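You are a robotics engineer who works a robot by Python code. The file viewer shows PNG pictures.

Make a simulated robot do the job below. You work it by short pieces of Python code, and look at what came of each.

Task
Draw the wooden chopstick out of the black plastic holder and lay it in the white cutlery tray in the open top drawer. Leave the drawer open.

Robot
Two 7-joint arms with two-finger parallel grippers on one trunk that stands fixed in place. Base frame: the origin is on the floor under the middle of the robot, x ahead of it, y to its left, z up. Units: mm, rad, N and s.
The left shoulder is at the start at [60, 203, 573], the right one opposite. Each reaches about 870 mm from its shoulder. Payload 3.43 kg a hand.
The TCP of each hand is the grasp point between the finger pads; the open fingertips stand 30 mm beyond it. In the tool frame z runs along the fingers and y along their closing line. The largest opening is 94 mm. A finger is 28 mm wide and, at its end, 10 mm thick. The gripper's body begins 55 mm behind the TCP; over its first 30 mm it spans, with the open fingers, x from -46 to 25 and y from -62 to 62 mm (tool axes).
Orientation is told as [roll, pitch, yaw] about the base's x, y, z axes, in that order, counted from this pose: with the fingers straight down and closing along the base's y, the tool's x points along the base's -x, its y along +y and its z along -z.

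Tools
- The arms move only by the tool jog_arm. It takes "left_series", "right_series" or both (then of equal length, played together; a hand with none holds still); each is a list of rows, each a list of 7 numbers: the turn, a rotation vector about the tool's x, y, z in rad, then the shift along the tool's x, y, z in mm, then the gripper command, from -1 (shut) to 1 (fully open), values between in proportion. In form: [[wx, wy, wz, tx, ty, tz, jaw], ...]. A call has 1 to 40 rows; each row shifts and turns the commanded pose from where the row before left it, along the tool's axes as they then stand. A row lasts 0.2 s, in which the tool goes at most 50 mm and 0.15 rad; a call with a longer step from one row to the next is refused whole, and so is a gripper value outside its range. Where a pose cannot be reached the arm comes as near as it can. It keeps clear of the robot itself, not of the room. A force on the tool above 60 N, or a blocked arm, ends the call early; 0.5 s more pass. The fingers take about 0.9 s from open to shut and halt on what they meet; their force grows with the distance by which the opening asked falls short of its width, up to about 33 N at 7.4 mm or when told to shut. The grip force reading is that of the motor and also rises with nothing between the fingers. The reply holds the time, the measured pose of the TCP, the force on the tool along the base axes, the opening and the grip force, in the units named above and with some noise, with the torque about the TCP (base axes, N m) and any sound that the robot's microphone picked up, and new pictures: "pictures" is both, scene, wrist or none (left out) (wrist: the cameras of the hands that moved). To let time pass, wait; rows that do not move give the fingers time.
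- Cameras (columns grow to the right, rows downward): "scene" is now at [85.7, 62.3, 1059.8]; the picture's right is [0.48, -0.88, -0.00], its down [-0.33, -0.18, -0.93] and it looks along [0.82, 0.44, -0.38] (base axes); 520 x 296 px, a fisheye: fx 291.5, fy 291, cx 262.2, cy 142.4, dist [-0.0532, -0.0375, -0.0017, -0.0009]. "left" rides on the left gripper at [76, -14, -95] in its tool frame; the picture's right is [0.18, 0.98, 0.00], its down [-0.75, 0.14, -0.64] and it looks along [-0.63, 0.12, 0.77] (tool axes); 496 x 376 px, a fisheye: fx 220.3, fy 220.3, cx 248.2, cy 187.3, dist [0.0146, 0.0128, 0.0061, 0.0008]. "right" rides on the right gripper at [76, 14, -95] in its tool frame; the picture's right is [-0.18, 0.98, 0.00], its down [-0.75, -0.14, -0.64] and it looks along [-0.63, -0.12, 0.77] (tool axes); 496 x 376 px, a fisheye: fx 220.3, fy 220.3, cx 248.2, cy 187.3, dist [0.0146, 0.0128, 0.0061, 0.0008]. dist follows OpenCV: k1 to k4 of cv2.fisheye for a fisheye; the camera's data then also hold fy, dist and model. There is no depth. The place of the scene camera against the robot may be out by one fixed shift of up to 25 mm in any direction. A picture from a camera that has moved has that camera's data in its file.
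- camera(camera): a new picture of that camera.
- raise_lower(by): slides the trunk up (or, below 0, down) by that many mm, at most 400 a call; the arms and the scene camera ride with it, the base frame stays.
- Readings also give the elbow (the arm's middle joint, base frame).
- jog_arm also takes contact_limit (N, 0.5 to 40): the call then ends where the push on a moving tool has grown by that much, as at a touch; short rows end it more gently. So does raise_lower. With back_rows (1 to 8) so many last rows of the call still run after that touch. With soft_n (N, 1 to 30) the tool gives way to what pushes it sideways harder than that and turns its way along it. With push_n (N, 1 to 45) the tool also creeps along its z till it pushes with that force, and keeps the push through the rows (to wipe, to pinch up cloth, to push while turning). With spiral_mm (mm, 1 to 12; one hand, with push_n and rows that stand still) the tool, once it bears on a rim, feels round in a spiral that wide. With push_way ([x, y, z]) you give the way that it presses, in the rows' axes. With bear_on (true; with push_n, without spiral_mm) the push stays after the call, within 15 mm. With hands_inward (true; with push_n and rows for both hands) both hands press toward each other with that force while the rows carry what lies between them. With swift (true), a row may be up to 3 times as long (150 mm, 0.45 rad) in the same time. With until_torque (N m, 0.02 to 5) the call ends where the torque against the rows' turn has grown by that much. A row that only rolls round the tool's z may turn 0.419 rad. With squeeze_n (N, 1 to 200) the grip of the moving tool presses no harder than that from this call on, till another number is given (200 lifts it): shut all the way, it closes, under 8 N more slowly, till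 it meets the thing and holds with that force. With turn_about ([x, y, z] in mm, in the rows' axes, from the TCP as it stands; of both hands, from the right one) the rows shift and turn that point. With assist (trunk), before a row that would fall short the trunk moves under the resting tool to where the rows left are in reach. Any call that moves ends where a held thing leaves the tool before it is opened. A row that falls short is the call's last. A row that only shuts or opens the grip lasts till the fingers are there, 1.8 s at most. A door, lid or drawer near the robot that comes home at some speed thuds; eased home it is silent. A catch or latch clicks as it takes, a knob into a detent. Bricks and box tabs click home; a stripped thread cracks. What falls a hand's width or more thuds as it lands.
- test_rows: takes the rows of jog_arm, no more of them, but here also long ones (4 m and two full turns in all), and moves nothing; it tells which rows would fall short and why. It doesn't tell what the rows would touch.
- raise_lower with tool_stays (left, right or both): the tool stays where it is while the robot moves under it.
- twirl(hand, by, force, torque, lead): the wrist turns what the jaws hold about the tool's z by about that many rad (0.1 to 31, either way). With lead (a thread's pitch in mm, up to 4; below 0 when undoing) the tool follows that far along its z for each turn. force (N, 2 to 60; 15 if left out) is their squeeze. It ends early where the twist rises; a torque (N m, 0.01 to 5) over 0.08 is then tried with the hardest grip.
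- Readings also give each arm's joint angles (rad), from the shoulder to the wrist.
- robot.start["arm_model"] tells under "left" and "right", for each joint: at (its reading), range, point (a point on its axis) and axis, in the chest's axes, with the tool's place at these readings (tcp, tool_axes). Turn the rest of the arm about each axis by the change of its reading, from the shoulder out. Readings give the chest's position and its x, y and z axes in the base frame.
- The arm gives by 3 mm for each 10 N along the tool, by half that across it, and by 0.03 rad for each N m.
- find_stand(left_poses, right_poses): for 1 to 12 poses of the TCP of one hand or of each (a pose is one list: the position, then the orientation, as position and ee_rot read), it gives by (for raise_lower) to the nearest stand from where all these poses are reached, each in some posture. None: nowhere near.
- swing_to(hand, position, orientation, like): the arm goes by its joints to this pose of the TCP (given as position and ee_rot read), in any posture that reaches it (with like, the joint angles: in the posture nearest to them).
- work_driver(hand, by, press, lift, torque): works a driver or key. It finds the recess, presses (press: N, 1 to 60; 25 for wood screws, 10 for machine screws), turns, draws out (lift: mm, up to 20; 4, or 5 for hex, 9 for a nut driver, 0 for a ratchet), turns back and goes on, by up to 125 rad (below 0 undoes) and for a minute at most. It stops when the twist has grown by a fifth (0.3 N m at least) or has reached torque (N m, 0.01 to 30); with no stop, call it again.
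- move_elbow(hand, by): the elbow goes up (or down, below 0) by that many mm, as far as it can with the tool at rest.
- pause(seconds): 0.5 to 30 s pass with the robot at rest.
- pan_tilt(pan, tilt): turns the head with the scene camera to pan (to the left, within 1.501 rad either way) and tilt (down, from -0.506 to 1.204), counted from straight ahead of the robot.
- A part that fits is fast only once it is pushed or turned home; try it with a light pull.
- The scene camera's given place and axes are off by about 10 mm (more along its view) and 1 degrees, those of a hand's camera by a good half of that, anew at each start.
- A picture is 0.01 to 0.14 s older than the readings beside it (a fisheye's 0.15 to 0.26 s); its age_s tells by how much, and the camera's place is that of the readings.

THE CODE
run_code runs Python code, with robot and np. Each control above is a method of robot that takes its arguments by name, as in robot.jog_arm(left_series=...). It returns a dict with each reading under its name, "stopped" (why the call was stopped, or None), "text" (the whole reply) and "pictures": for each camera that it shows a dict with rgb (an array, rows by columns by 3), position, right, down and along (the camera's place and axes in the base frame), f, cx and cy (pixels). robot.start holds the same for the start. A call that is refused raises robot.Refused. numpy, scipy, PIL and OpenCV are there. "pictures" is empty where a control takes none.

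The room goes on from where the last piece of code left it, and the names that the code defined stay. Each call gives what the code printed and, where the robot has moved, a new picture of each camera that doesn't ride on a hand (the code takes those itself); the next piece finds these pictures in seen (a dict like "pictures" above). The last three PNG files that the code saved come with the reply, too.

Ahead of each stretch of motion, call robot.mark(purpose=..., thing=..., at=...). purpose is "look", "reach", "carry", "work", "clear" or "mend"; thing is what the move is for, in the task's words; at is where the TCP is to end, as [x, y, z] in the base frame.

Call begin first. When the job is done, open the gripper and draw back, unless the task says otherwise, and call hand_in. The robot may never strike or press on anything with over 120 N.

Request:
begin()

```text
The code runs in /workdir/runs/start0.
t: 0.0
left_position: [151.2, 474.9, 845.4]
left_ee_rot: [0.0, 0.001, -0.001]
left_force: [-0.8, -0.7, -1.8]
left_moment: [-0.02, 0.01, -0.01]
left_gripper_width: 93.9
left_gripper_force: 0.1
left_joint angles: [1.234, -0.44, 0.162, 1.374, -0.099, 1.892, -1.122]
left_elbow: [28.1, 212.3, 915.4]
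right_position: [424.7, -202.7, 857.1]
right_ee_rot: [0.0, 0.0, 0.001]
right_force: [-0.6, -0.3, 0.0]
right_moment: [-0.01, 0.04, 0.01]
right_gripper_width: 94.1
right_gripper_force: 0.1
right_joint angles: [-0.951, 0.271, -0.75, 1.031, -0.173, 1.977, 0.148]
right_elbow: [150.4, -238.8, 906.2]
trunk travel left (down, up): [-128.0, 122.0]
chest position: [1.2, 0.8, 572.1]
chest axes: [[1.0, 0.0, -0.0012], [0.0, 1.0, -0.0004], [0.0012, 0.0004, 1.0]]
head pan, tilt: [0.496, 0.384]
at 0 s; pictures: scene
```

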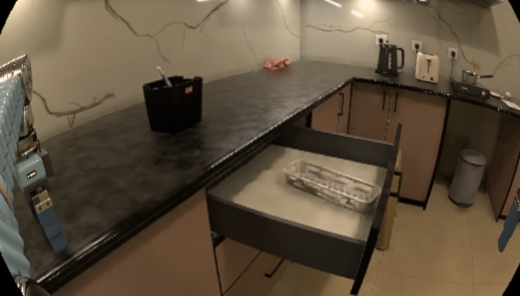

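```python
import cv2, numpy as np
from PIL import Image
print(robot.start.keys())
print(robot.start['arm_model'])
P={}
for c in ['scene','left','right']:
    r=robot.camera(camera=c)
    p=r['pictures'][c]; P[c]=p
    print(c,{k:v for k,v in p.items() if k!='rgb'})
    Image.fromarray(p['rgb']).resize((p['rgb'].shape[1]*3,p['rgb'].shape[0]*3),Image.LANCZOS).save(c+'.png')
```

```text
dict_keys(['stopped', 'text', 't', 'left_position', 'left_ee_rot', 'left_force', 'left_moment', 'left_gripper_width', 'left_gripper_force', 'left_joint angles', 'left_elbow', 'right_position', 'right_ee_rot', 'right_force', 'right_moment', 'right_gripper_width', 'right_gripper_force', 'right_joint angles', 'right_elbow', 'trunk travel left (down, up)', 'chest position', 'chest axes', 'head pan, tilt', 'pictures', 'arm_model'])
{'left': {'at': [1.23465, -0.44, 0.16249, 1.37288, -0.09948, 1.89229, -1.12294], 'range': [[-2.25147, 2.25147], [-1.46608, 2.05949], [-2.56563, 2.56563], [0.03491, 2.56563], [-2.86234, 2.86234], [-2.00713, 2.00713], [-3.00197, 3.00197]], 'point': [[59.5, 147.1, -150.9], [59.3, 202.6, 1.2], [44.7, 195.6, 102.9], [27.0, 211.6, 344.7], [60.3, 289.5, 411.3], [148.7, 473.7, 479.6], [148.8, 473.7, 409.6]], 'axis': [[-0.0012, 0.3425, 0.9395], [-0.9439, 0.3099, -0.1141], [0.1417, 0.0679, -0.9876], [-0.8832, 0.4592, -0.0952], [-0.4104, -0.8551, -0.3169], [-0.9014, 0.433, -0.001], [-0.0013, -0.0005, 1.0]], 'slides': [False, False, False, False, False, False, False], 'tcp': [149.0, 473.8, 274.6], 'tool_axes': [[-1.0, -0.0001, -0.0013], [-0.0001, 1.0, 0.0005], [0.0013, 0.0005, -1.0]]}, 'right': {'at': [-0.95051, 0.2714, -0.75136, 1.03219, -0.17244, 1.97746, 0.14783], 'range': [[-2.25147, 2.25147], [-1.46608, 2.05949], [-2.56563, 2.56563], [0.03491, 2.56563], [-2.86234, 2.86234],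 [-2.00713, 2.00713], [-3.00197, 3.00197]], 'point': [[59.5, -147.5, -151.0], [59.3, -203.1, 1.0], [75.2, -216.0, 101.9], [147.6, -237.8, 332.9], [226.4, -232.4, 406.2], [421.9, -203.3, 491.9], [422.0, -203.2, 421.9]], 'axis': [[0.0012, 0.3433, -0.9392], [-0.814, 0.5459, 0.1985], [0.1546, -0.1259, 0.9799], [-0.2126, 0.9644, 0.1574], [0.9075, 0.1351, 0.3977], [-0.1473, 0.9891, 0.0001], [0.0024, 0.0004, -1.0]], 'slides': [False, False, False, False, False, False, False], 'tcp': [422.3, -203.2, 286.9], 'tool_axes': [[-1.0, -0.0001, -0.0024], [-0.0001, 1.0, 0.0004], [0.0024, 0.0004, -1.0]]}}
scene {'position': array([  85.7,   62.3, 1059.8]), 'right': array([ 4.755e-01, -8.797e-01, -2.000e-04]), 'down': array([-0.3305, -0.1784, -0.9268]), 'along': array([ 0.8153,  0.4408, -0.3756]), 'f': 291.5, 'cx': 262.2, 'cy': 142.4, 'fy': 291.0, 'dist': array([-0.0532, -0.0375, -0.0017, -0.0009]), 'model': 'fisheye', 'age_s': 0.238}
left {'position': array([ 74. , 460.6, 940.6]), 'right': array([-1.853e-01,  9.827e-01, -4.000e-04]), 'down': array([0.7547, 0.1426, 0.6404]), 'along': array([ 0.6293,  0.1183, -0.7681]), 'f': 220.3, 'cx': 248.2, 'cy': 187.3, 'fy': 220.3, 'dist': array([0.0146, 0.0128, 0.0061, 0.0008]), 'model': 'fisheye', 'age_s': 0.22}
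right {'position': array([ 349.2, -187.8,  952.3]), 'right': array([ 1.861e-01,  9.825e-01, -7.000e-04]), 'down': array([ 0.753 , -0.1422,  0.6426]), 'along': array([ 0.6313, -0.1201, -0.7662]), 'f': 220.3, 'cx': 248.2, 'cy': 187.3, 'fy': 220.3, 'dist': array([0.0146, 0.0128, 0.0061, 0.0008]), 'model': 'fisheye', 'age_s': 0.2}
at 0 s; pictures: scene.png, left.png, right.png
```

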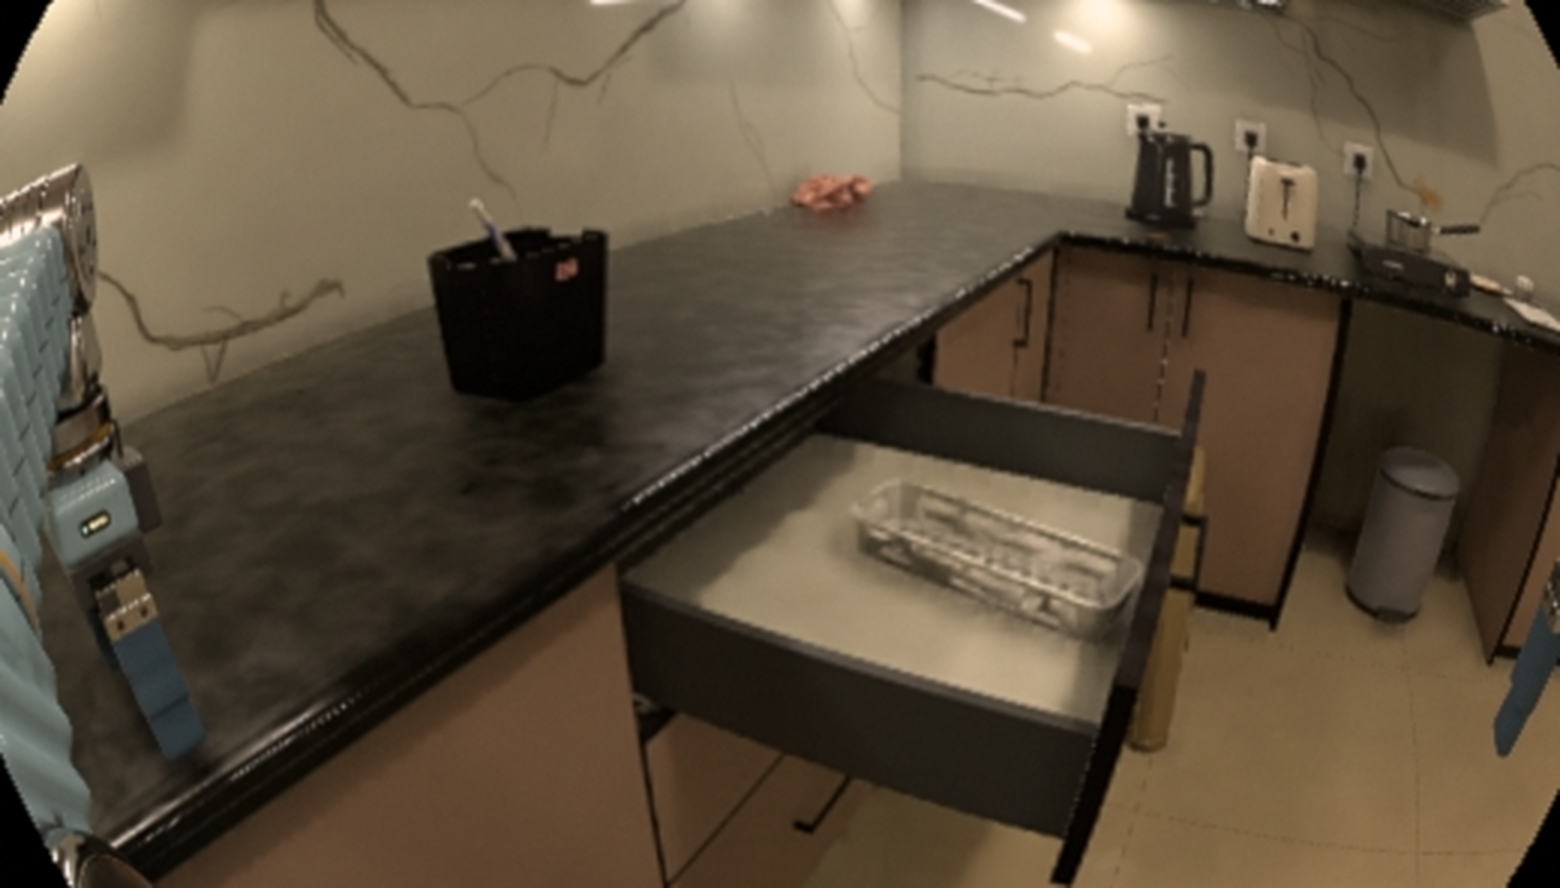

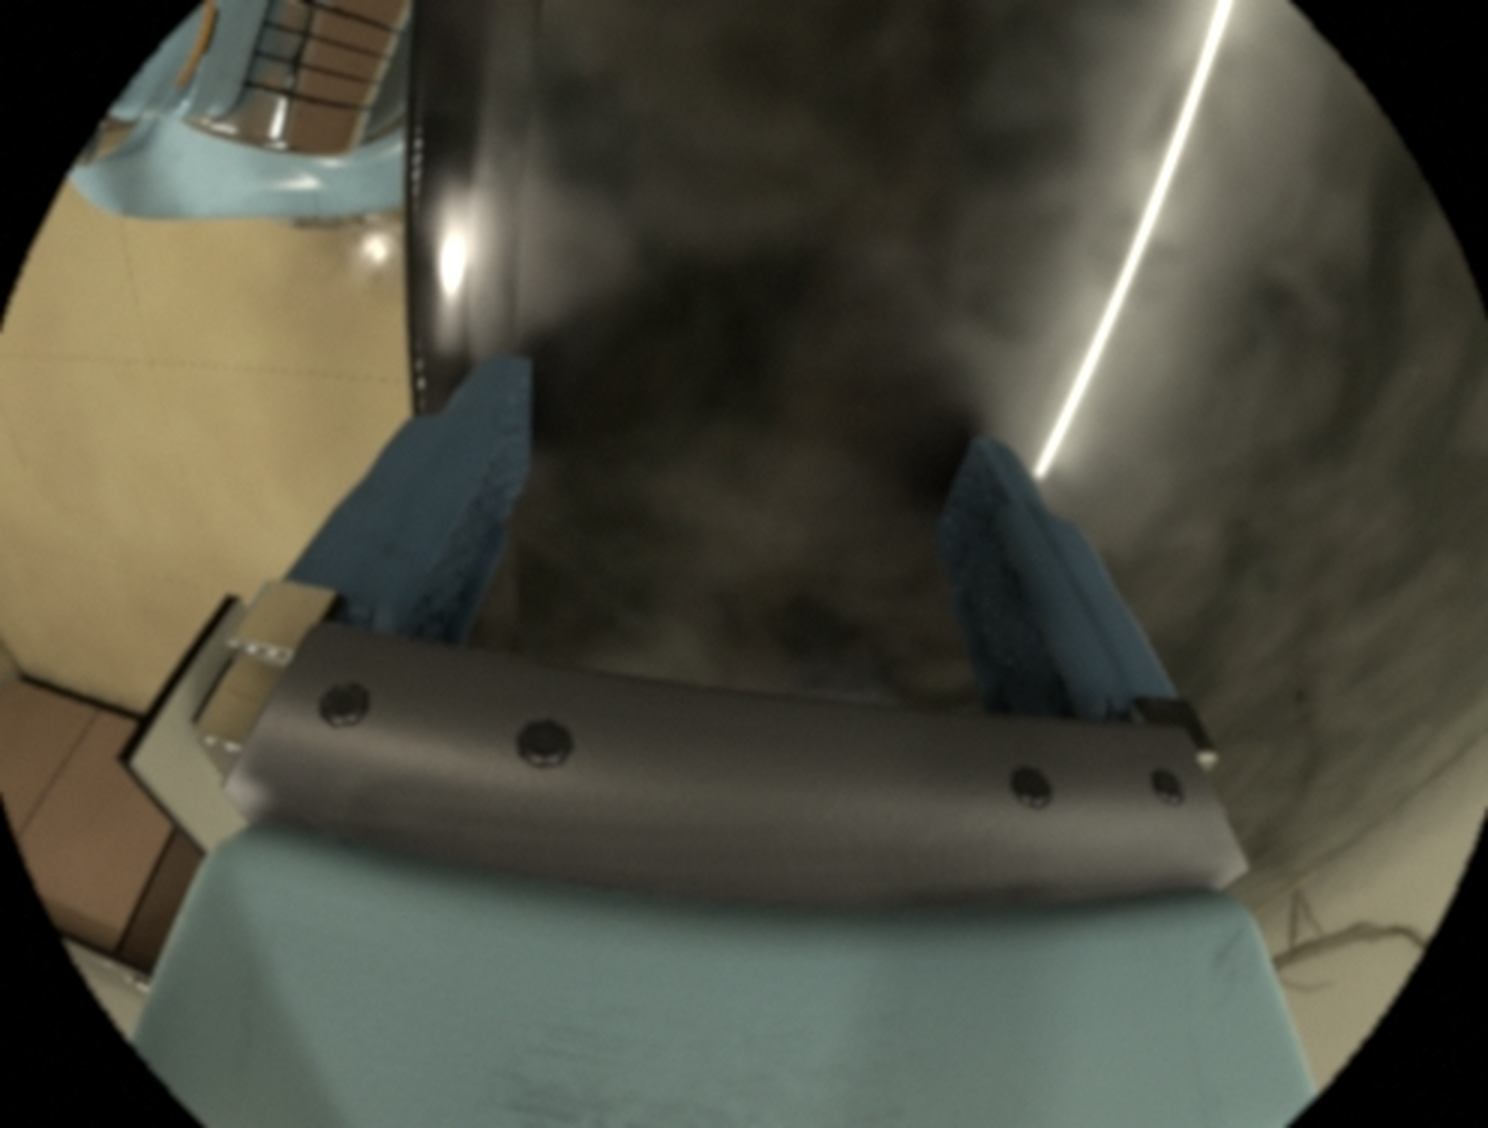

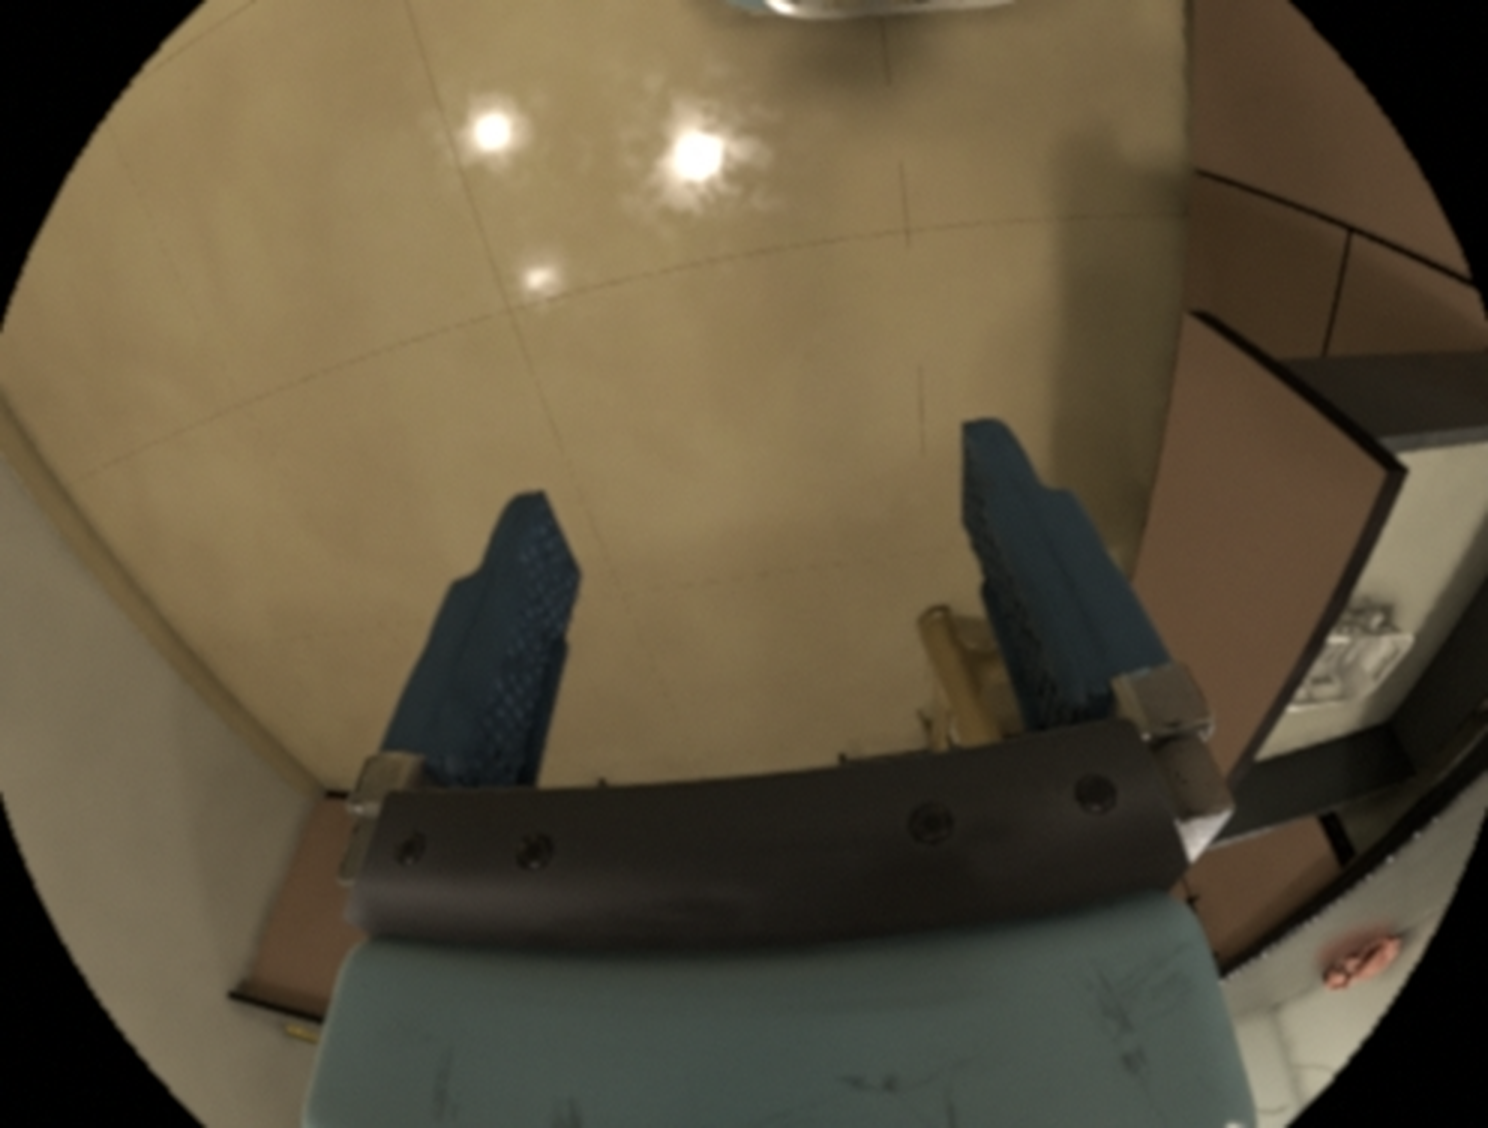

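```python
from scipy.spatial.transform import Rotation as Rot
from scipy.optimize import least_squares
def ray(p,u,v):
    x=(u-p['cx'])/p['f']; y=(v-p['cy'])/p['fy']
    td=np.hypot(x,y); k=p['dist']; t=td
    for _ in range(30):
        f=t*(1+k[0]*t**2+k[1]*t**4+k[2]*t**6+k[3]*t**8)-td
        df=1+3*k[0]*t**2+5*k[1]*t**4+7*k[2]*t**6+9*k[3]*t**8
        t-=f/df
    s=np.sin(t)/td if td>1e-9 else 1
    d=np.array(p['right'])*x*s+np.array(p['down'])*y*s+np.array(p['along'])*np.cos(t)
    return d/np.linalg.norm(d)
def proj(p,X):
    d=np.array(X,float)-p['position']
    x,y,z=d@p['right'],d@p['down'],d@p['along']
    r=np.hypot(x,y); t=np.arctan2(r,z); k=p['dist']
    td=t*(1+k[0]*t**2+k[1]*t**4+k[2]*t**6+k[3]*t**8)
    return np.array([p['cx']+p['f']*td*x/r,p['cy']+p['fy']*td*y/r])
def hit(p,u,v,z,ax=2):
    d=ray(p,u,v); o=p['position']; return o+d*(z-o[ax])/d[ax]
def tri(obs):
    A=np.zeros((3,3));b=np.zeros(3)
    for p,u,v in obs:
        d=ray(p,u,v);M=np.eye(3)-np.outer(d,d);A+=M;b+=M@p['position']
    X=np.linalg.solve(A,b)
    return X,[np.round(proj(p,X)-[u,v],1) for p,u,v in obs]
def grab(c,n=6):
    ims=[]
    for i in range(n):
        p=robot.camera(camera=c)['pictures'][c]; ims.append(p['rgb'].astype(float))
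    p=dict(p); p['rgb']=np.mean(ims,0); return p
def crop(p,x0,y0,x1,y1,s,name,gamma=1.0,grid=10,pts=None):
    im=p['rgb'][y0:y1,x0:x1].astype(float)
    im=(255*(im/255)**gamma).clip(0,255).astype(np.uint8)
    im=cv2.resize(im,None,fx=s,fy=s,interpolation=cv2.INTER_CUBIC)
    for x in range((x0//grid+1)*grid,x1,grid):
        X=int((x-x0+.5)*s); cv2.line(im,(X,0),(X,8),(255,255,0),1); cv2.putText(im,str(x),(X-12,20),0,0.4,(255,255,0),1)
    for y in range((y0//grid+1)*grid,y1,grid):
        Y=int((y-y0+.5)*s); cv2.line(im,(0,Y),(8,Y),(255,255,0),1); cv2.putText(im,str(y),(10,Y+4),0,0.4,(255,255,0),1)
    if pts is not None:
        for q in pts:
            cv2.circle(im,(int((q[0]-x0+.5)*s),int((q[1]-y0+.5)*s)),3,(0,255,0),1)
    Image.fromarray(im).save(name)
S0=grab('scene');L0=grab('left',3);R0=grab('right',3)
crop(S0,125,55,220,145,11,'a.png',0.55)
crop(S0,195,110,415,296,6,'b.png',0.8)
crop(R0,370,80,496,340,5,'c.png',0.8)
```

```text
at 0 s; pictures: a.png, b.png, c.png
```

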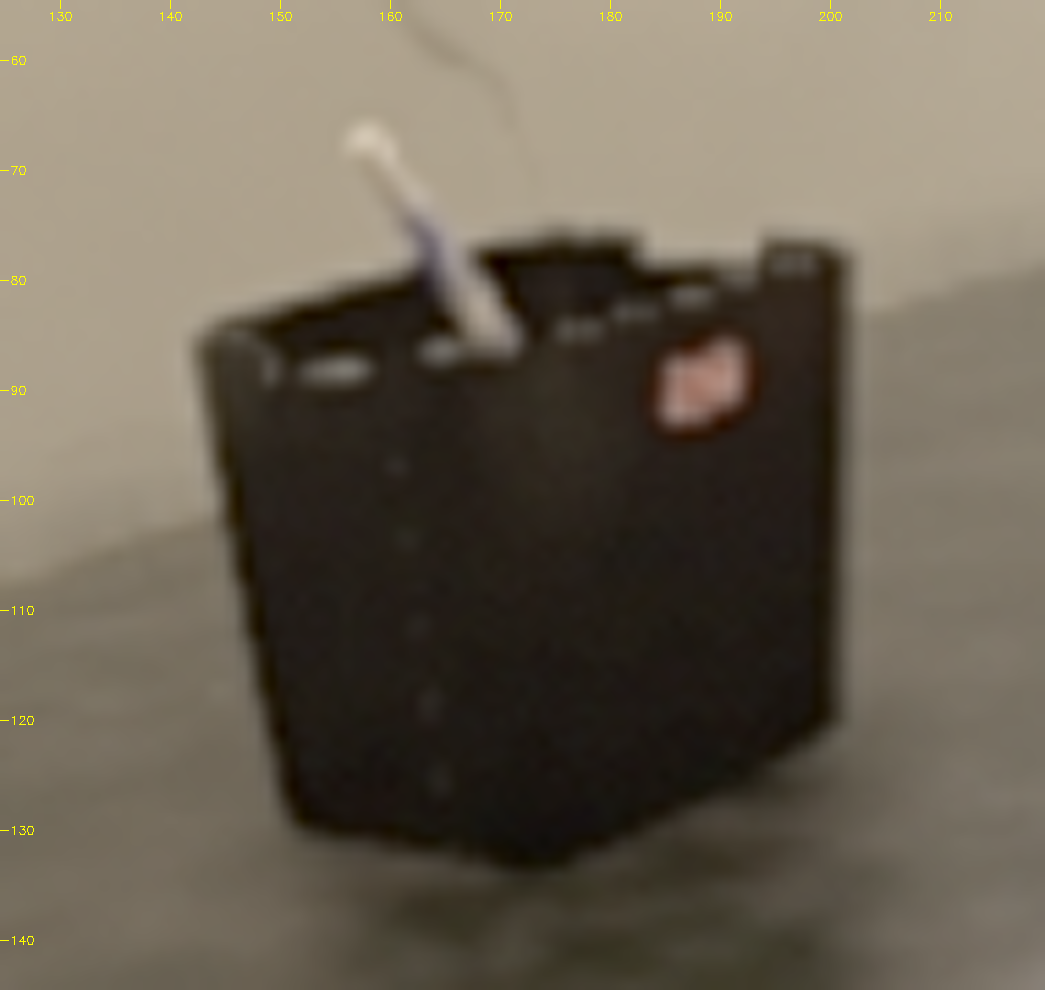

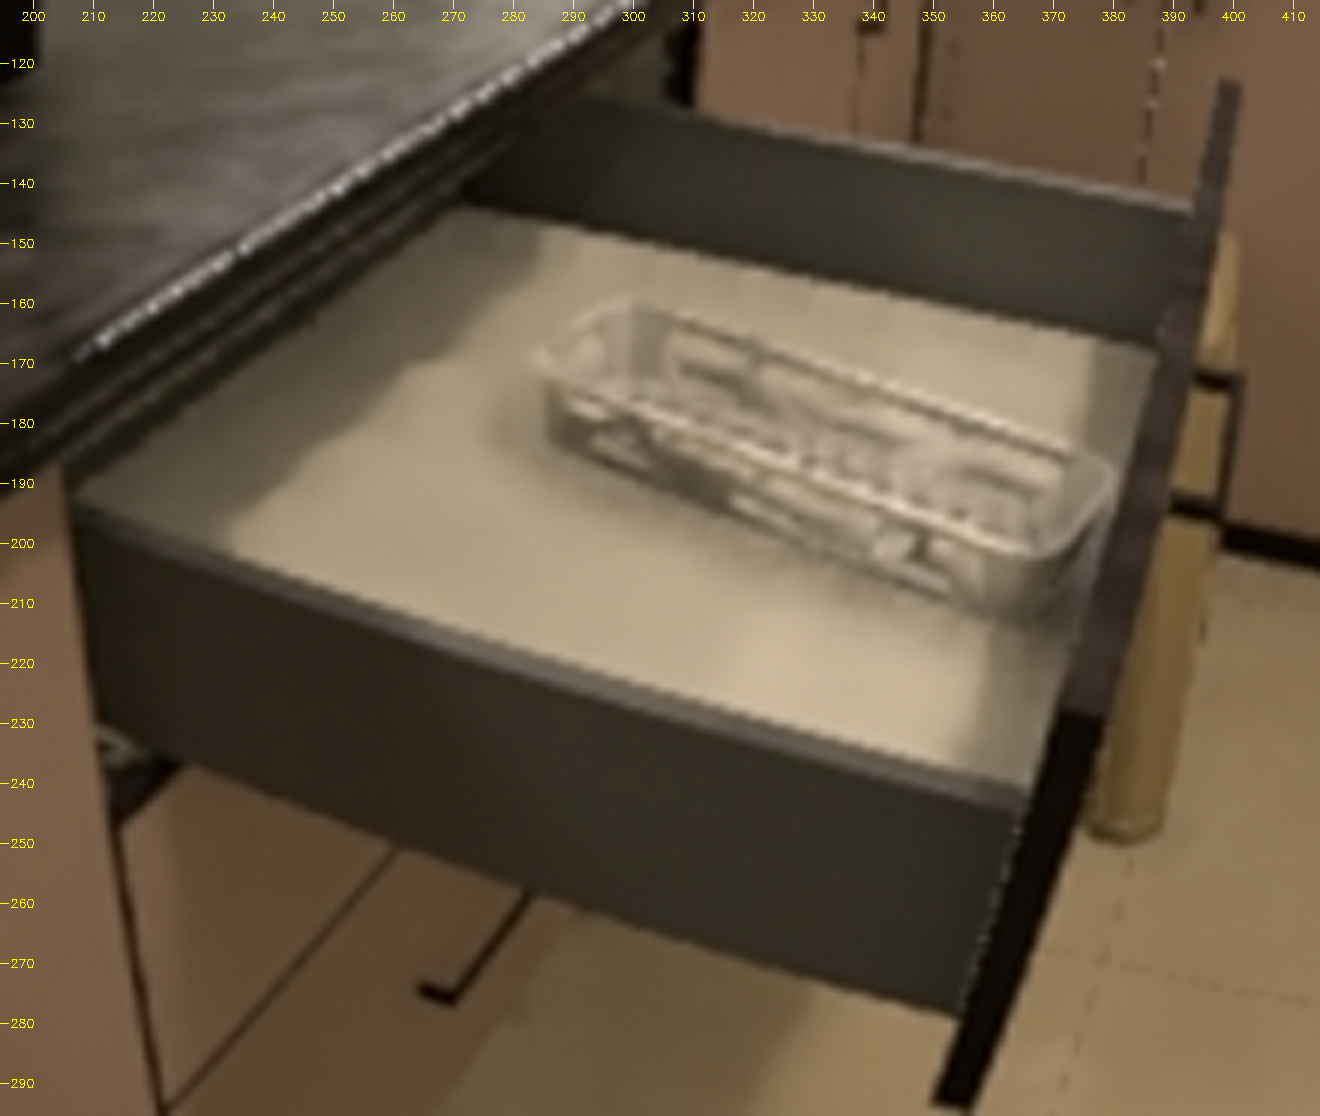

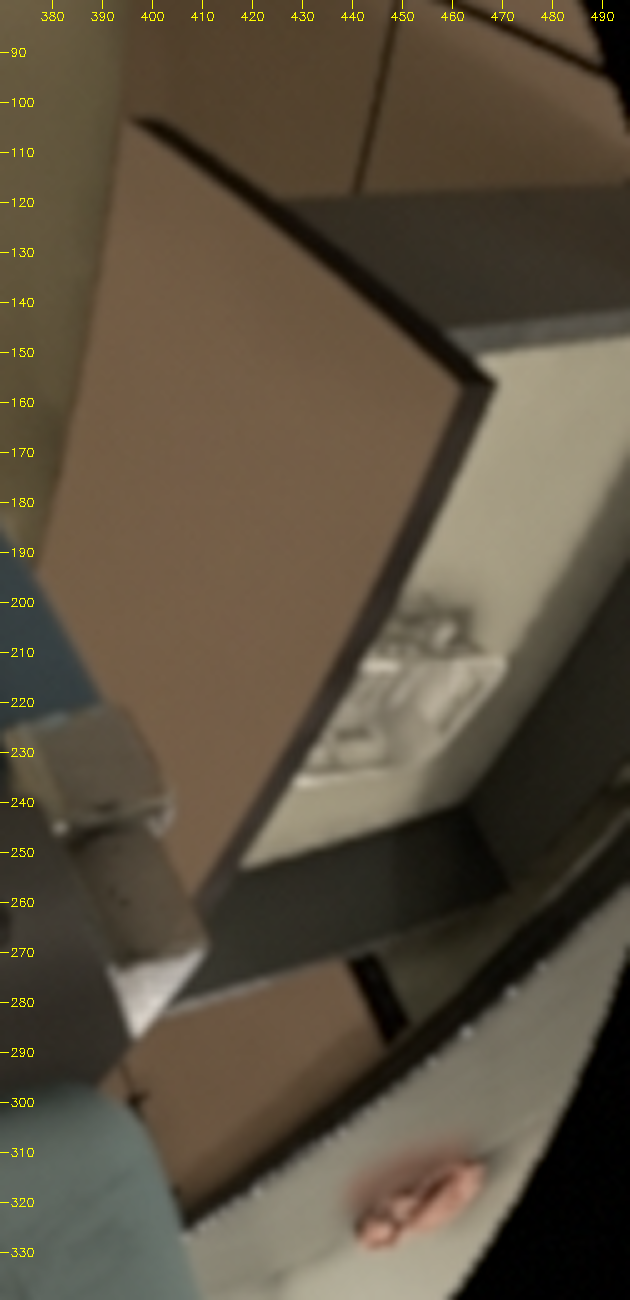

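```python
np.set_printoptions(precision=3,suppress=True)
print('front top outer',tri([(S0,378.5,228.5),(R0,462,157)]))
print('front top inner',tri([(S0,371,228),(R0,468.5,156.5)]))
print('front bot outer',tri([(S0,356,294.5),(R0,395.5,104)]))
print('tray corner',tri([(S0,283.5,169),(R0,470,212)]))
print('cloth',tri([(S0,277,64),(R0,453,320)]))
for z in [700,720,740,760,780,800,820]:
    print(z,[np.round(hit(S0,*q,z)[:2]) for q in [(208,169),(297,111),(100,243),(352,78)]],[np.round(hit(L0,*q,z)[:2]) for q in [(139,50),(140,125)]],[np.round(hit(R0,*q,z)[:2]) for q in [(472,278),(421,318)]])
    print('   holder',[np.round(hit(S0,*q,z)[:2]) for q in [(151,129.5),(173,133.5),(200.5,120)]],'wall',[np.round(hit(S0,*q,z)[:2]) for q in [(126,107.5),(215,79),(50,136)]])
```

```text
front top outer (array([489.615,  60.452, 770.465]), [array([ 0.3, -5. ]), array([-2.9, -5.9])])
front top inner (array([489.282,  73.658, 769.863]), [array([ 0.4, -5.7]), array([-3.2, -6.7])])
front bot outer (array([488.78 ,  62.55 , 588.137]), [array([-0.3, -4. ]), array([-2.7, -4.1])])
tray corner (array([784.217, 368.488, 670.509]), [array([ 0.1, -1. ]), array([-0.4, -0.9])])
cloth (array([1783.932,  873.72 ,  837.012]), [array([-0.3,  1.1]), array([0.1, 1.1])])
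700 [array([627., 523.]), array([1276.,  526.]), array([250., 514.]), array([2472.,  507.])] [array([103., 346.]), array([196., 345.])] [array([1398.,  827.]), array([2063.,  814.])]
   holder [array([778., 936.]), array([787., 817.]), array([963., 829.])] wall [array([ 959., 1370.]), array([1825., 1409.]), array([ 469., 1388.])]
720 [array([597., 497.]), array([1210.,  501.]), array([241., 489.]), array([2339.,  482.])] [array([101., 356.]), array([186., 355.])] [array([1315.,  746.]), array([1927.,  734.])]
   holder [array([739., 887.]), array([748., 775.]), array([915., 786.])] wall [array([ 911., 1298.]), array([1728., 1334.]), array([ 448., 1314.])]
740 [array([567., 471.]), array([1144.,  475.]), array([232., 464.]), array([2207.,  457.])] [array([ 99., 365.]), array([176., 365.])] [array([1231.,  666.]), array([1791.,  655.])]
   holder [array([701., 839.]), array([709., 733.]), array([866., 743.])] wall [array([ 862., 1225.]), array([1631., 1259.]), array([ 426., 1240.])]
760 [array([537., 446.]), array([1078.,  449.]), array([222., 439.]), array([2074.,  432.])] [array([ 96., 375.]), array([166., 374.])] [array([1148.,  585.]), array([1655.,  576.])]
   holder [array([662., 790.]), array([670., 691.]), array([817., 701.])] wall [array([ 814., 1152.]), array([1535., 1185.]), array([ 405., 1167.])]
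780 [array([507., 420.]), array([1012.,  423.]), array([213., 414.]), array([1941.,  408.])] [array([ 94., 384.]), array([156., 384.])] [array([1065.,  505.]), array([1520.,  496.])]
   holder [array([624., 742.]), array([631., 649.]), array([768., 658.])] wall [array([ 765., 1079.]), array([1438., 1110.]), array([ 384., 1093.])]
800 [array([477., 395.]), array([945., 397.]), array([204., 389.]), array([1809.,  383.])] [array([ 91., 394.]), array([145., 393.])] [array([982., 424.]), array([1384.,  417.])]
   holder [array([585., 693.]), array([592., 607.]), array([719., 616.])] wall [array([ 717., 1007.]), array([1341., 1035.]), array([ 362., 1019.])]
820 [array([446., 369.]), array([879., 372.]), array([195., 364.]), array([1676.,  358.])] [array([ 89., 403.]), array([135., 403.])] [array([899., 344.]), array([1248.,  337.])]
   holder [array([547., 645.]), array([553., 565.]), array([671., 573.])] wall [array([668., 934.]), array([1245.,  960.]), array([341., 946.])]
at 0 s; pictures: none, as the robot has not moved
```

```python
R00=np.diag([-1.,1,-1])
def Rof(rpy): return Rot.from_euler('xyz',rpy).as_matrix()@R00
def rpyof(R): return Rot.from_matrix(R@R00.T).as_euler('xyz')
st=robot.start
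ptsL=[np.array(st['left_position'])+Rof(st['left_ee_rot'])@np.array([x,y,z]) for x in(-14,14) for y in (-57,-47) for z in (30,0)]
ptsR=[np.array(st['right_position'])+Rof(st['right_ee_rot'])@np.array([x,y,z]) for x in(-14,14) for y in (57,47) for z in (30,0)]
crop(S0,0,140,110,280,7,'a.png',0.7,pts=[proj(S0,q) for q in ptsL])
crop(S0,460,170,520,280,8,'b.png',0.7,pts=[proj(S0,q) for q in ptsR])
for z in [650,670,690]:
    print(z,[np.round(hit(S0,*q,z)[:2]) for q in [(281,170),(298,158),(383,187),(368,205)]])
for y in [610,630,650,670,690]:
    print(y,hit(S0,157.8,66.5,y,1),hit(S0,169,85.5,y,1))
print(hit(S0,201.5,77.5,612,1))
```

```text
650 [array([805., 386.]), array([910., 373.]), array([839.,  74.]), array([727., 101.])]
670 [array([770., 370.]), array([870., 358.]), array([802.,  74.]), array([696.,  99.])]
690 [array([735., 355.]), array([830., 342.]), array([766.,  73.]), array([665.,  97.])]
610 [561.372 610.    985.59 ] [595.973 610.    930.2  ]
630 [578.742 630.    982.88 ] [614.606 630.    925.467]
650 [596.112 650.    980.17 ] [633.239 650.    920.735]
670 [613.482 670.    977.46 ] [651.872 670.    916.002]
690 [630.852 690.    974.75 ] [670.506 690.    911.27 ]
[730.868 612.    928.175]
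at 0 s; pictures: a.png, b.png
```

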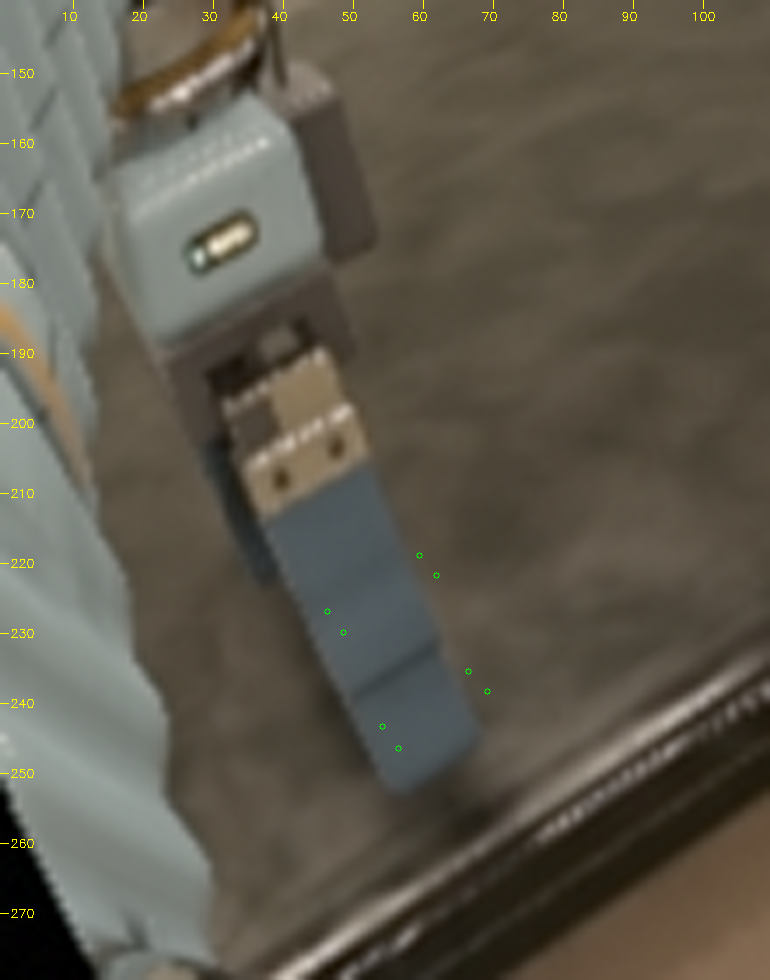

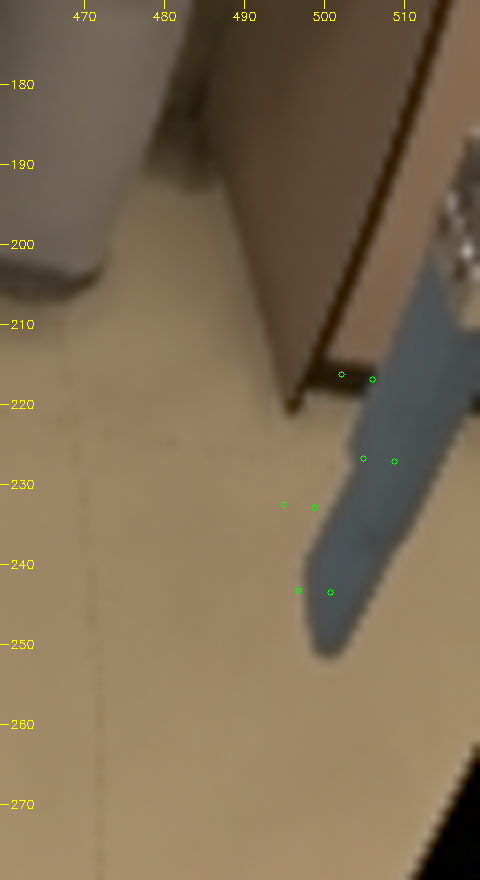

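```python
def toolpts(p,pos,rpy,pts): return [proj(p,np.array(pos)+Rof(rpy)@np.array(q,float)) for q in pts]
tp=[(x,y,30) for x in (-14,14) for y in (-47,47)]
crop(L0,130,100,380,250,5,'a.png',0.6,pts=toolpts(L0,st['left_position'],st['left_ee_rot'],tp))
crop(R0,130,120,380,270,5,'b.png',0.6,pts=toolpts(R0,st['right_position'],st['right_ee_rot'],tp))
print(tp,toolpts(L0,st['left_position'],st['left_ee_rot'],tp),toolpts(R0,st['right_position'],st['right_ee_rot'],tp))
crop(L0,0,170,110,340,6,'c.png',0.7)
```

```text
[(-14, -47, 30), (-14, 47, 30), (14, -47, 30), (14, 47, 30)] [array([178.635, 164.461]), array([306.289, 183.81 ]), array([179.112, 128.593]), array([319.83 , 152.338])] [array([188.922, 181.615]), array([317.266, 162.038]), array([175.23 , 149.838]), array([316.625, 125.72 ])]
at 0 s; pictures: a.png, b.png, c.png
```

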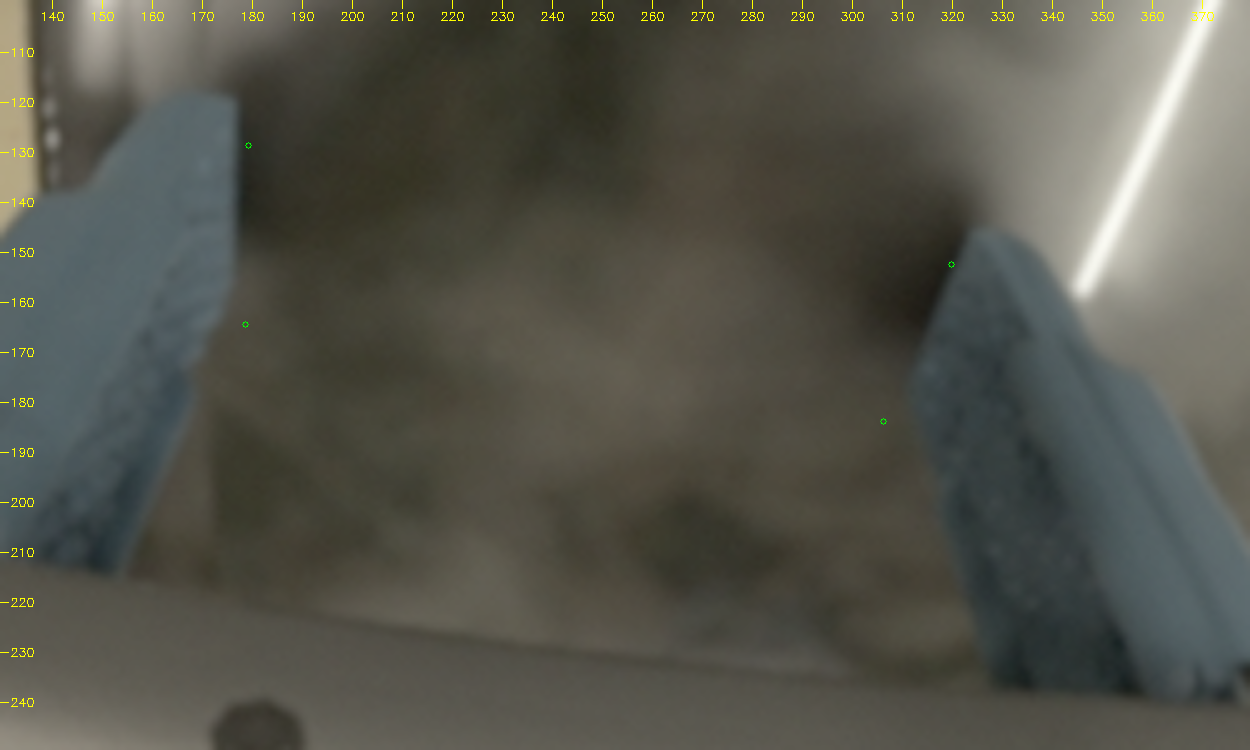

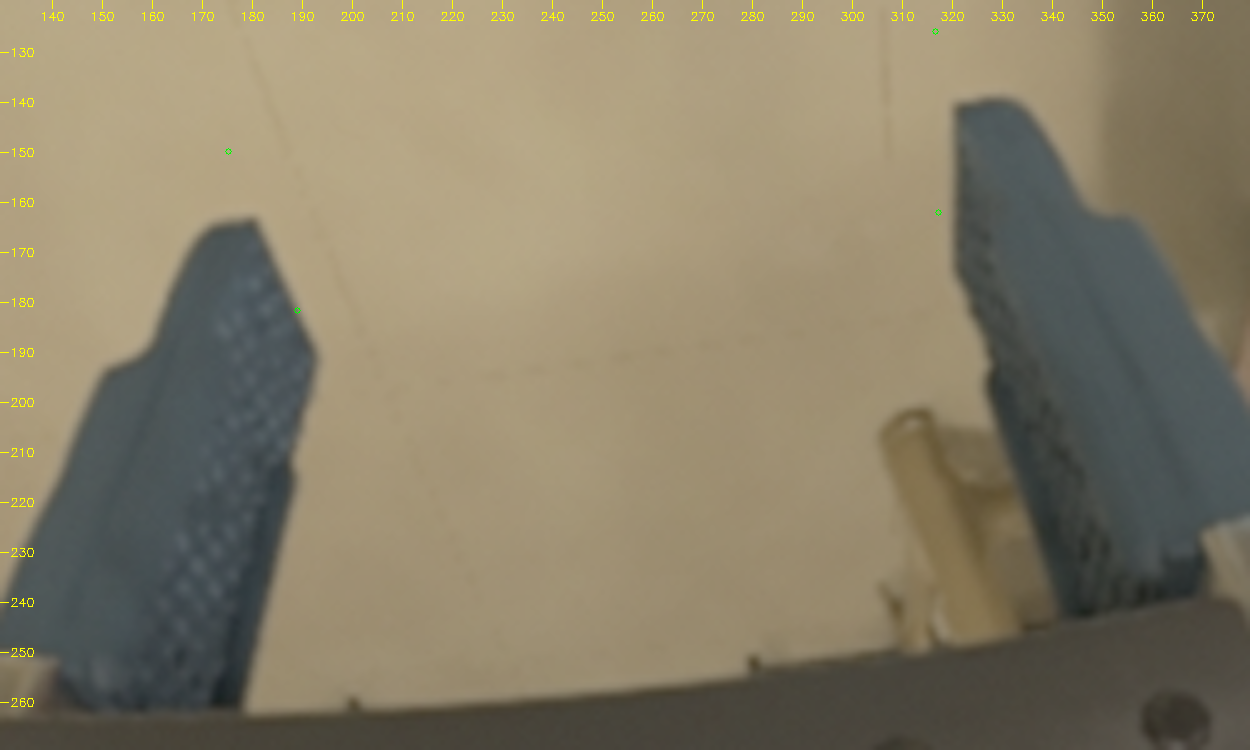

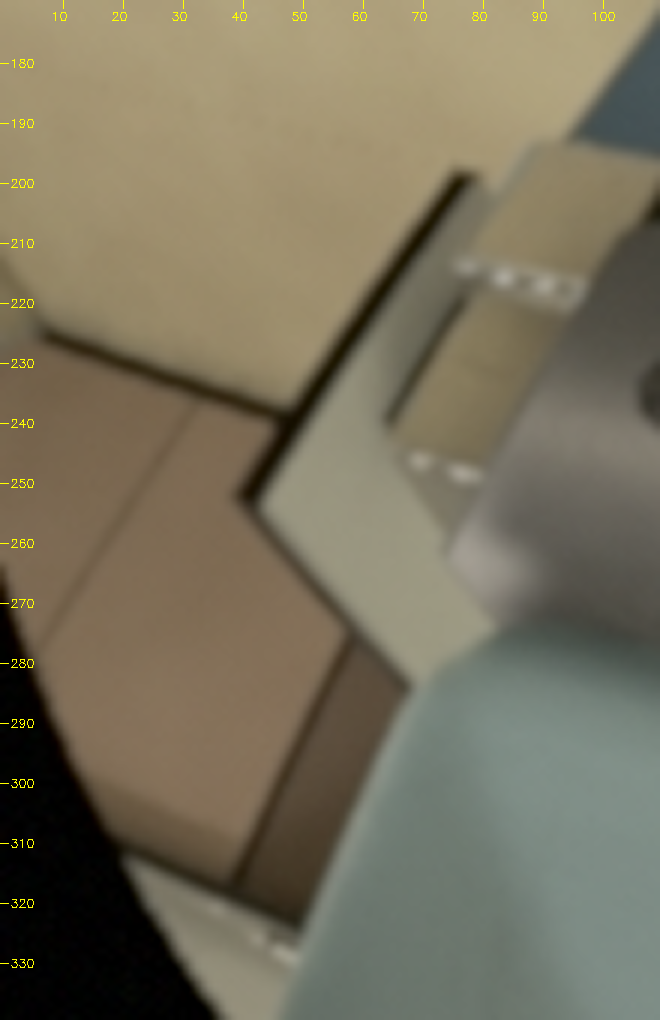

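```python
def adj(p,c):
    # c: shift(3) and rotvec(3) in the camera's own frame
    C=np.array([p['right'],p['down'],p['along']]).T
    q=dict(p); q['position']=p['position']+C@c[:3]
    C2=C@Rot.from_rotvec(c[3:6]).as_matrix()
    q['right'],q['down'],q['along']=C2.T
    return q
def W(side,q,r=None):
    r=r or st
    return np.array(r[side+'_position'])+Rof(r[side+'_ee_rot'])@np.array(q,float)
known=[('s',S0,W('left',(14,-57,30)),(56.5,253.5),1.5),('s',S0,W('left',(-14,-57,30)),(69,245.5),1.5),
('s',S0,W('right',(14,52,30)),(500.5,252.5),1.5),('s',S0,W('right',(-14,57,30)),(497,241.5),1.5),
('l',L0,W('left',(14,-47,30)),(177,119),1.5),('l',L0,W('left',(-14,-47,30)),(176.5,156),1.5),('l',L0,W('left',(14,47,30)),(324,145),1.5),('l',L0,W('left',(-14,47,30)),(311.5,177),1.5),
('r',R0,W('right',(14,-47,30)),(181,163),1.5),('r',R0,W('right',(-14,-47,30)),(193.3,191),1.5),('r',R0,W('right',(14,47,30)),(320.3,140.3),1.5),('r',R0,W('right',(-14,47,30)),(320.3,173),1.5)]
tracks={'fto':[('s',S0,378.5,228.5),('r',R0,462,157),('l',L0,38.3,252)],
'fti':[('s',S0,371,228),('r',R0,468.5,156.5),('l',L0,42.5,254.5)],
'fbo':[('s',S0,356,294.5),('r',R0,395.5,104),('l',L0,75.5,197.5)],
'fbi':[('s',S0,349.5,293.5),('r',R0,401,103.5),('l',L0,79,198.5)],
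'tray':[('s',S0,283.5,169),('r',R0,470,212)],
'cloth':[('s',S0,277,64),('r',R0,453,320)]}
def bundle(known,tracks,extra=None):
    names=list(tracks); X0=[tri([o[1:] for o in tracks[n]])[0] for n in names]
    def un(x): return {'s':x[:6],'l':x[6:12],'r':x[12:18]},{n:x[18+3*i:21+3*i] for i,n in enumerate(names)}
    def res(x):
        c,X=un(x); r=[]
        r+=list(c['s']/[12,12,14,.012,.012,.012])+list(c['l']/[4,4,5,.007,.007,.007])+list(c['r']/[4,4,5,.007,.007,.007])
        for k,p,Q,uv,s in known: r+=list((proj(adj(p,c[k]),Q)-uv)/s)
        for n in names:
            for k,p,u,v in tracks[n]: r+=list((proj(adj(p,c[k]),X[n])-[u,v])/0.8)
        r+=list((X['fto']-X['fbo'])[:2])+list((X['fti']-X['fbi'])[:2])
        if extra: r+=list(extra(c,X))
        return np.array(r)
    s=least_squares(res,np.r_[np.zeros(18),np.ravel(X0)],x_scale=np.r_[[1,1,1,.002,.002,.002]*3,np.ones(3*len(names))])
    c,X=un(s.x); return c,X,s
cal,X,s=bundle(known,tracks)
print(cal,X,np.round(s.fun,1))
S=adj(S0,cal['s']);L=adj(L0,cal['l']);Rr=adj(R0,cal['r'])
for z in [790,800,810,820]:
    print(z,[np.round(hit(S,*q,z)[:2]) for q in [(208,169),(297,111),(100,243),(352,78)]],[np.round(hit(L,*q,z)[:2]) for q in [(139,50),(140,125)]],[np.round(hit(Rr,*q,z)[:2]) for q in [(472,278),(421,318)]])
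    print('   holder',[np.round(hit(S,*q,z)[:2]) for q in [(151,129.5),(173,133.5),(200.5,120)]],'wall',[np.round(hit(S,*q,z)[:2]) for q in [(126,107.5),(215,79),(50,136)]])
for z in [650,670,690]:
    print(z,[np.round(hit(S,*q,z)[:2]) for q in [(281,170),(298,158),(383,187),(368,205)]])
for y in [610,630,650,670,690]:
    print(y,hit(S,157.8,66.5,y,1),hit(S,169,85.5,y,1))
print('side wall',[hit(S,*q,X['fti'][0]+15,0) for q in [(365,245),(355,279),(207,195),(211,230)]])
```

```text
{'s': array([  0.691, -13.048,   9.06 ,  -0.009,  -0.008,  -0.004]), 'l': array([-1.133,  4.206,  7.364, -0.001,  0.001, -0.001]), 'r': array([-3.364, -8.415, -3.861, -0.004,  0.002,  0.002])} {'fto': array([488.649,  65.721, 772.818]), 'fti': array([488.534,  79.246, 772.92 ]), 'fbo': array([488.546,  65.828, 590.826]), 'fbi': array([488.257,  79.413, 590.447]), 'tray': array([784.835, 376.043, 670.84 ]), 'cloth': array([1817.055,  905.161,  832.443])} [ 0.1 -1.1  0.6 -0.7 -0.6 -0.3 -0.3  1.1  1.5 -0.1  0.2 -0.1 -0.8 -2.1
 -0.8 -0.6  0.3  0.3 -0.1  0.  -0.1 -0.1 -0.2 -0.1 -0.1 -0.3  0.3 -0.3
  0.2  0.6  0.3 -0.5 -0.9  0.5 -0.1 -0.7  0.5  0.7 -0.3 -0.8 -0.3  0.3
  0.2  0.8  0.3  0.   0.3  0.6  0.1 -0.8  0.2 -0.6  0.1 -0.6 -0.3  0.1
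 -0.3  0.3 -0.3  0.2  0.2 -0.3 -0.2  0.3  0.1 -0.3 -0.1  0.6  0.2  0.6
  0.  -0.  -0.  -0.   0.1 -0.1  0.3 -0.2]
790 [array([505., 420.]), array([987., 423.]), array([219., 414.]), array([1843.,  407.])] [array([100., 391.]), array([157., 390.])] [array([1023.,  471.]), array([1470.,  470.])]
   holder [array([612., 730.]), array([621., 641.]), array([751., 649.])] wall [array([ 740., 1049.]), array([1364., 1066.]), array([ 376., 1069.])]
800 [array([490., 408.]), array([955., 410.]), array([214., 402.]), array([1780.,  395.])] [array([ 99., 396.]), array([152., 395.])] [array([980., 430.]), array([1399.,  429.])]
   holder [array([593., 706.]), array([602., 621.]), array([728., 628.])] wall [array([ 717., 1014.]), array([1319., 1030.]), array([ 366., 1033.])]
810 [array([475., 395.]), array([923., 397.]), array([210., 389.]), array([1718.,  383.])] [array([ 98., 400.]), array([147., 400.])] [array([938., 388.]), array([1329.,  388.])]
   holder [array([575., 682.]), array([583., 600.]), array([704., 607.])] wall [array([694., 979.]), array([1273.,  995.]), array([356., 997.])]
820 [array([461., 382.]), array([891., 384.]), array([206., 377.]), array([1655.,  371.])] [array([ 97., 405.]), array([142., 405.])] [array([895., 347.]), array([1258.,  347.])]
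   holder [array([557., 659.]), array([564., 579.]), array([681., 586.])] wall [array([671., 944.]), array([1228.,  959.]), array([346., 961.])]
650 [array([814., 397.]), array([918., 384.]), array([853.,  84.]), array([742., 110.])]
670 [array([780., 382.]), array([879., 369.]), array([817.,  84.]), array([711., 108.])]
690 [array([746., 366.]), array([840., 354.]), array([781.,  83.]), array([680., 106.])]
610 [560.242 610.    989.412] [593.838 610.    934.711]
630 [577.309 630.    986.494] [612.145 630.    929.775]
650 [594.377 650.    983.576] [630.452 650.    924.838]
670 [611.444 670.    980.658] [648.759 670.    919.902]
690 [628.512 690.    977.74 ] [667.066 690.    914.965]
side wall [array([503.534,  81.588, 719.068]), array([503.534,  79.596, 622.221]), array([503.534, 429.827, 722.977]), array([503.534, 430.957, 621.272])]
at 0 s; pictures: none, as the robot has not moved
```

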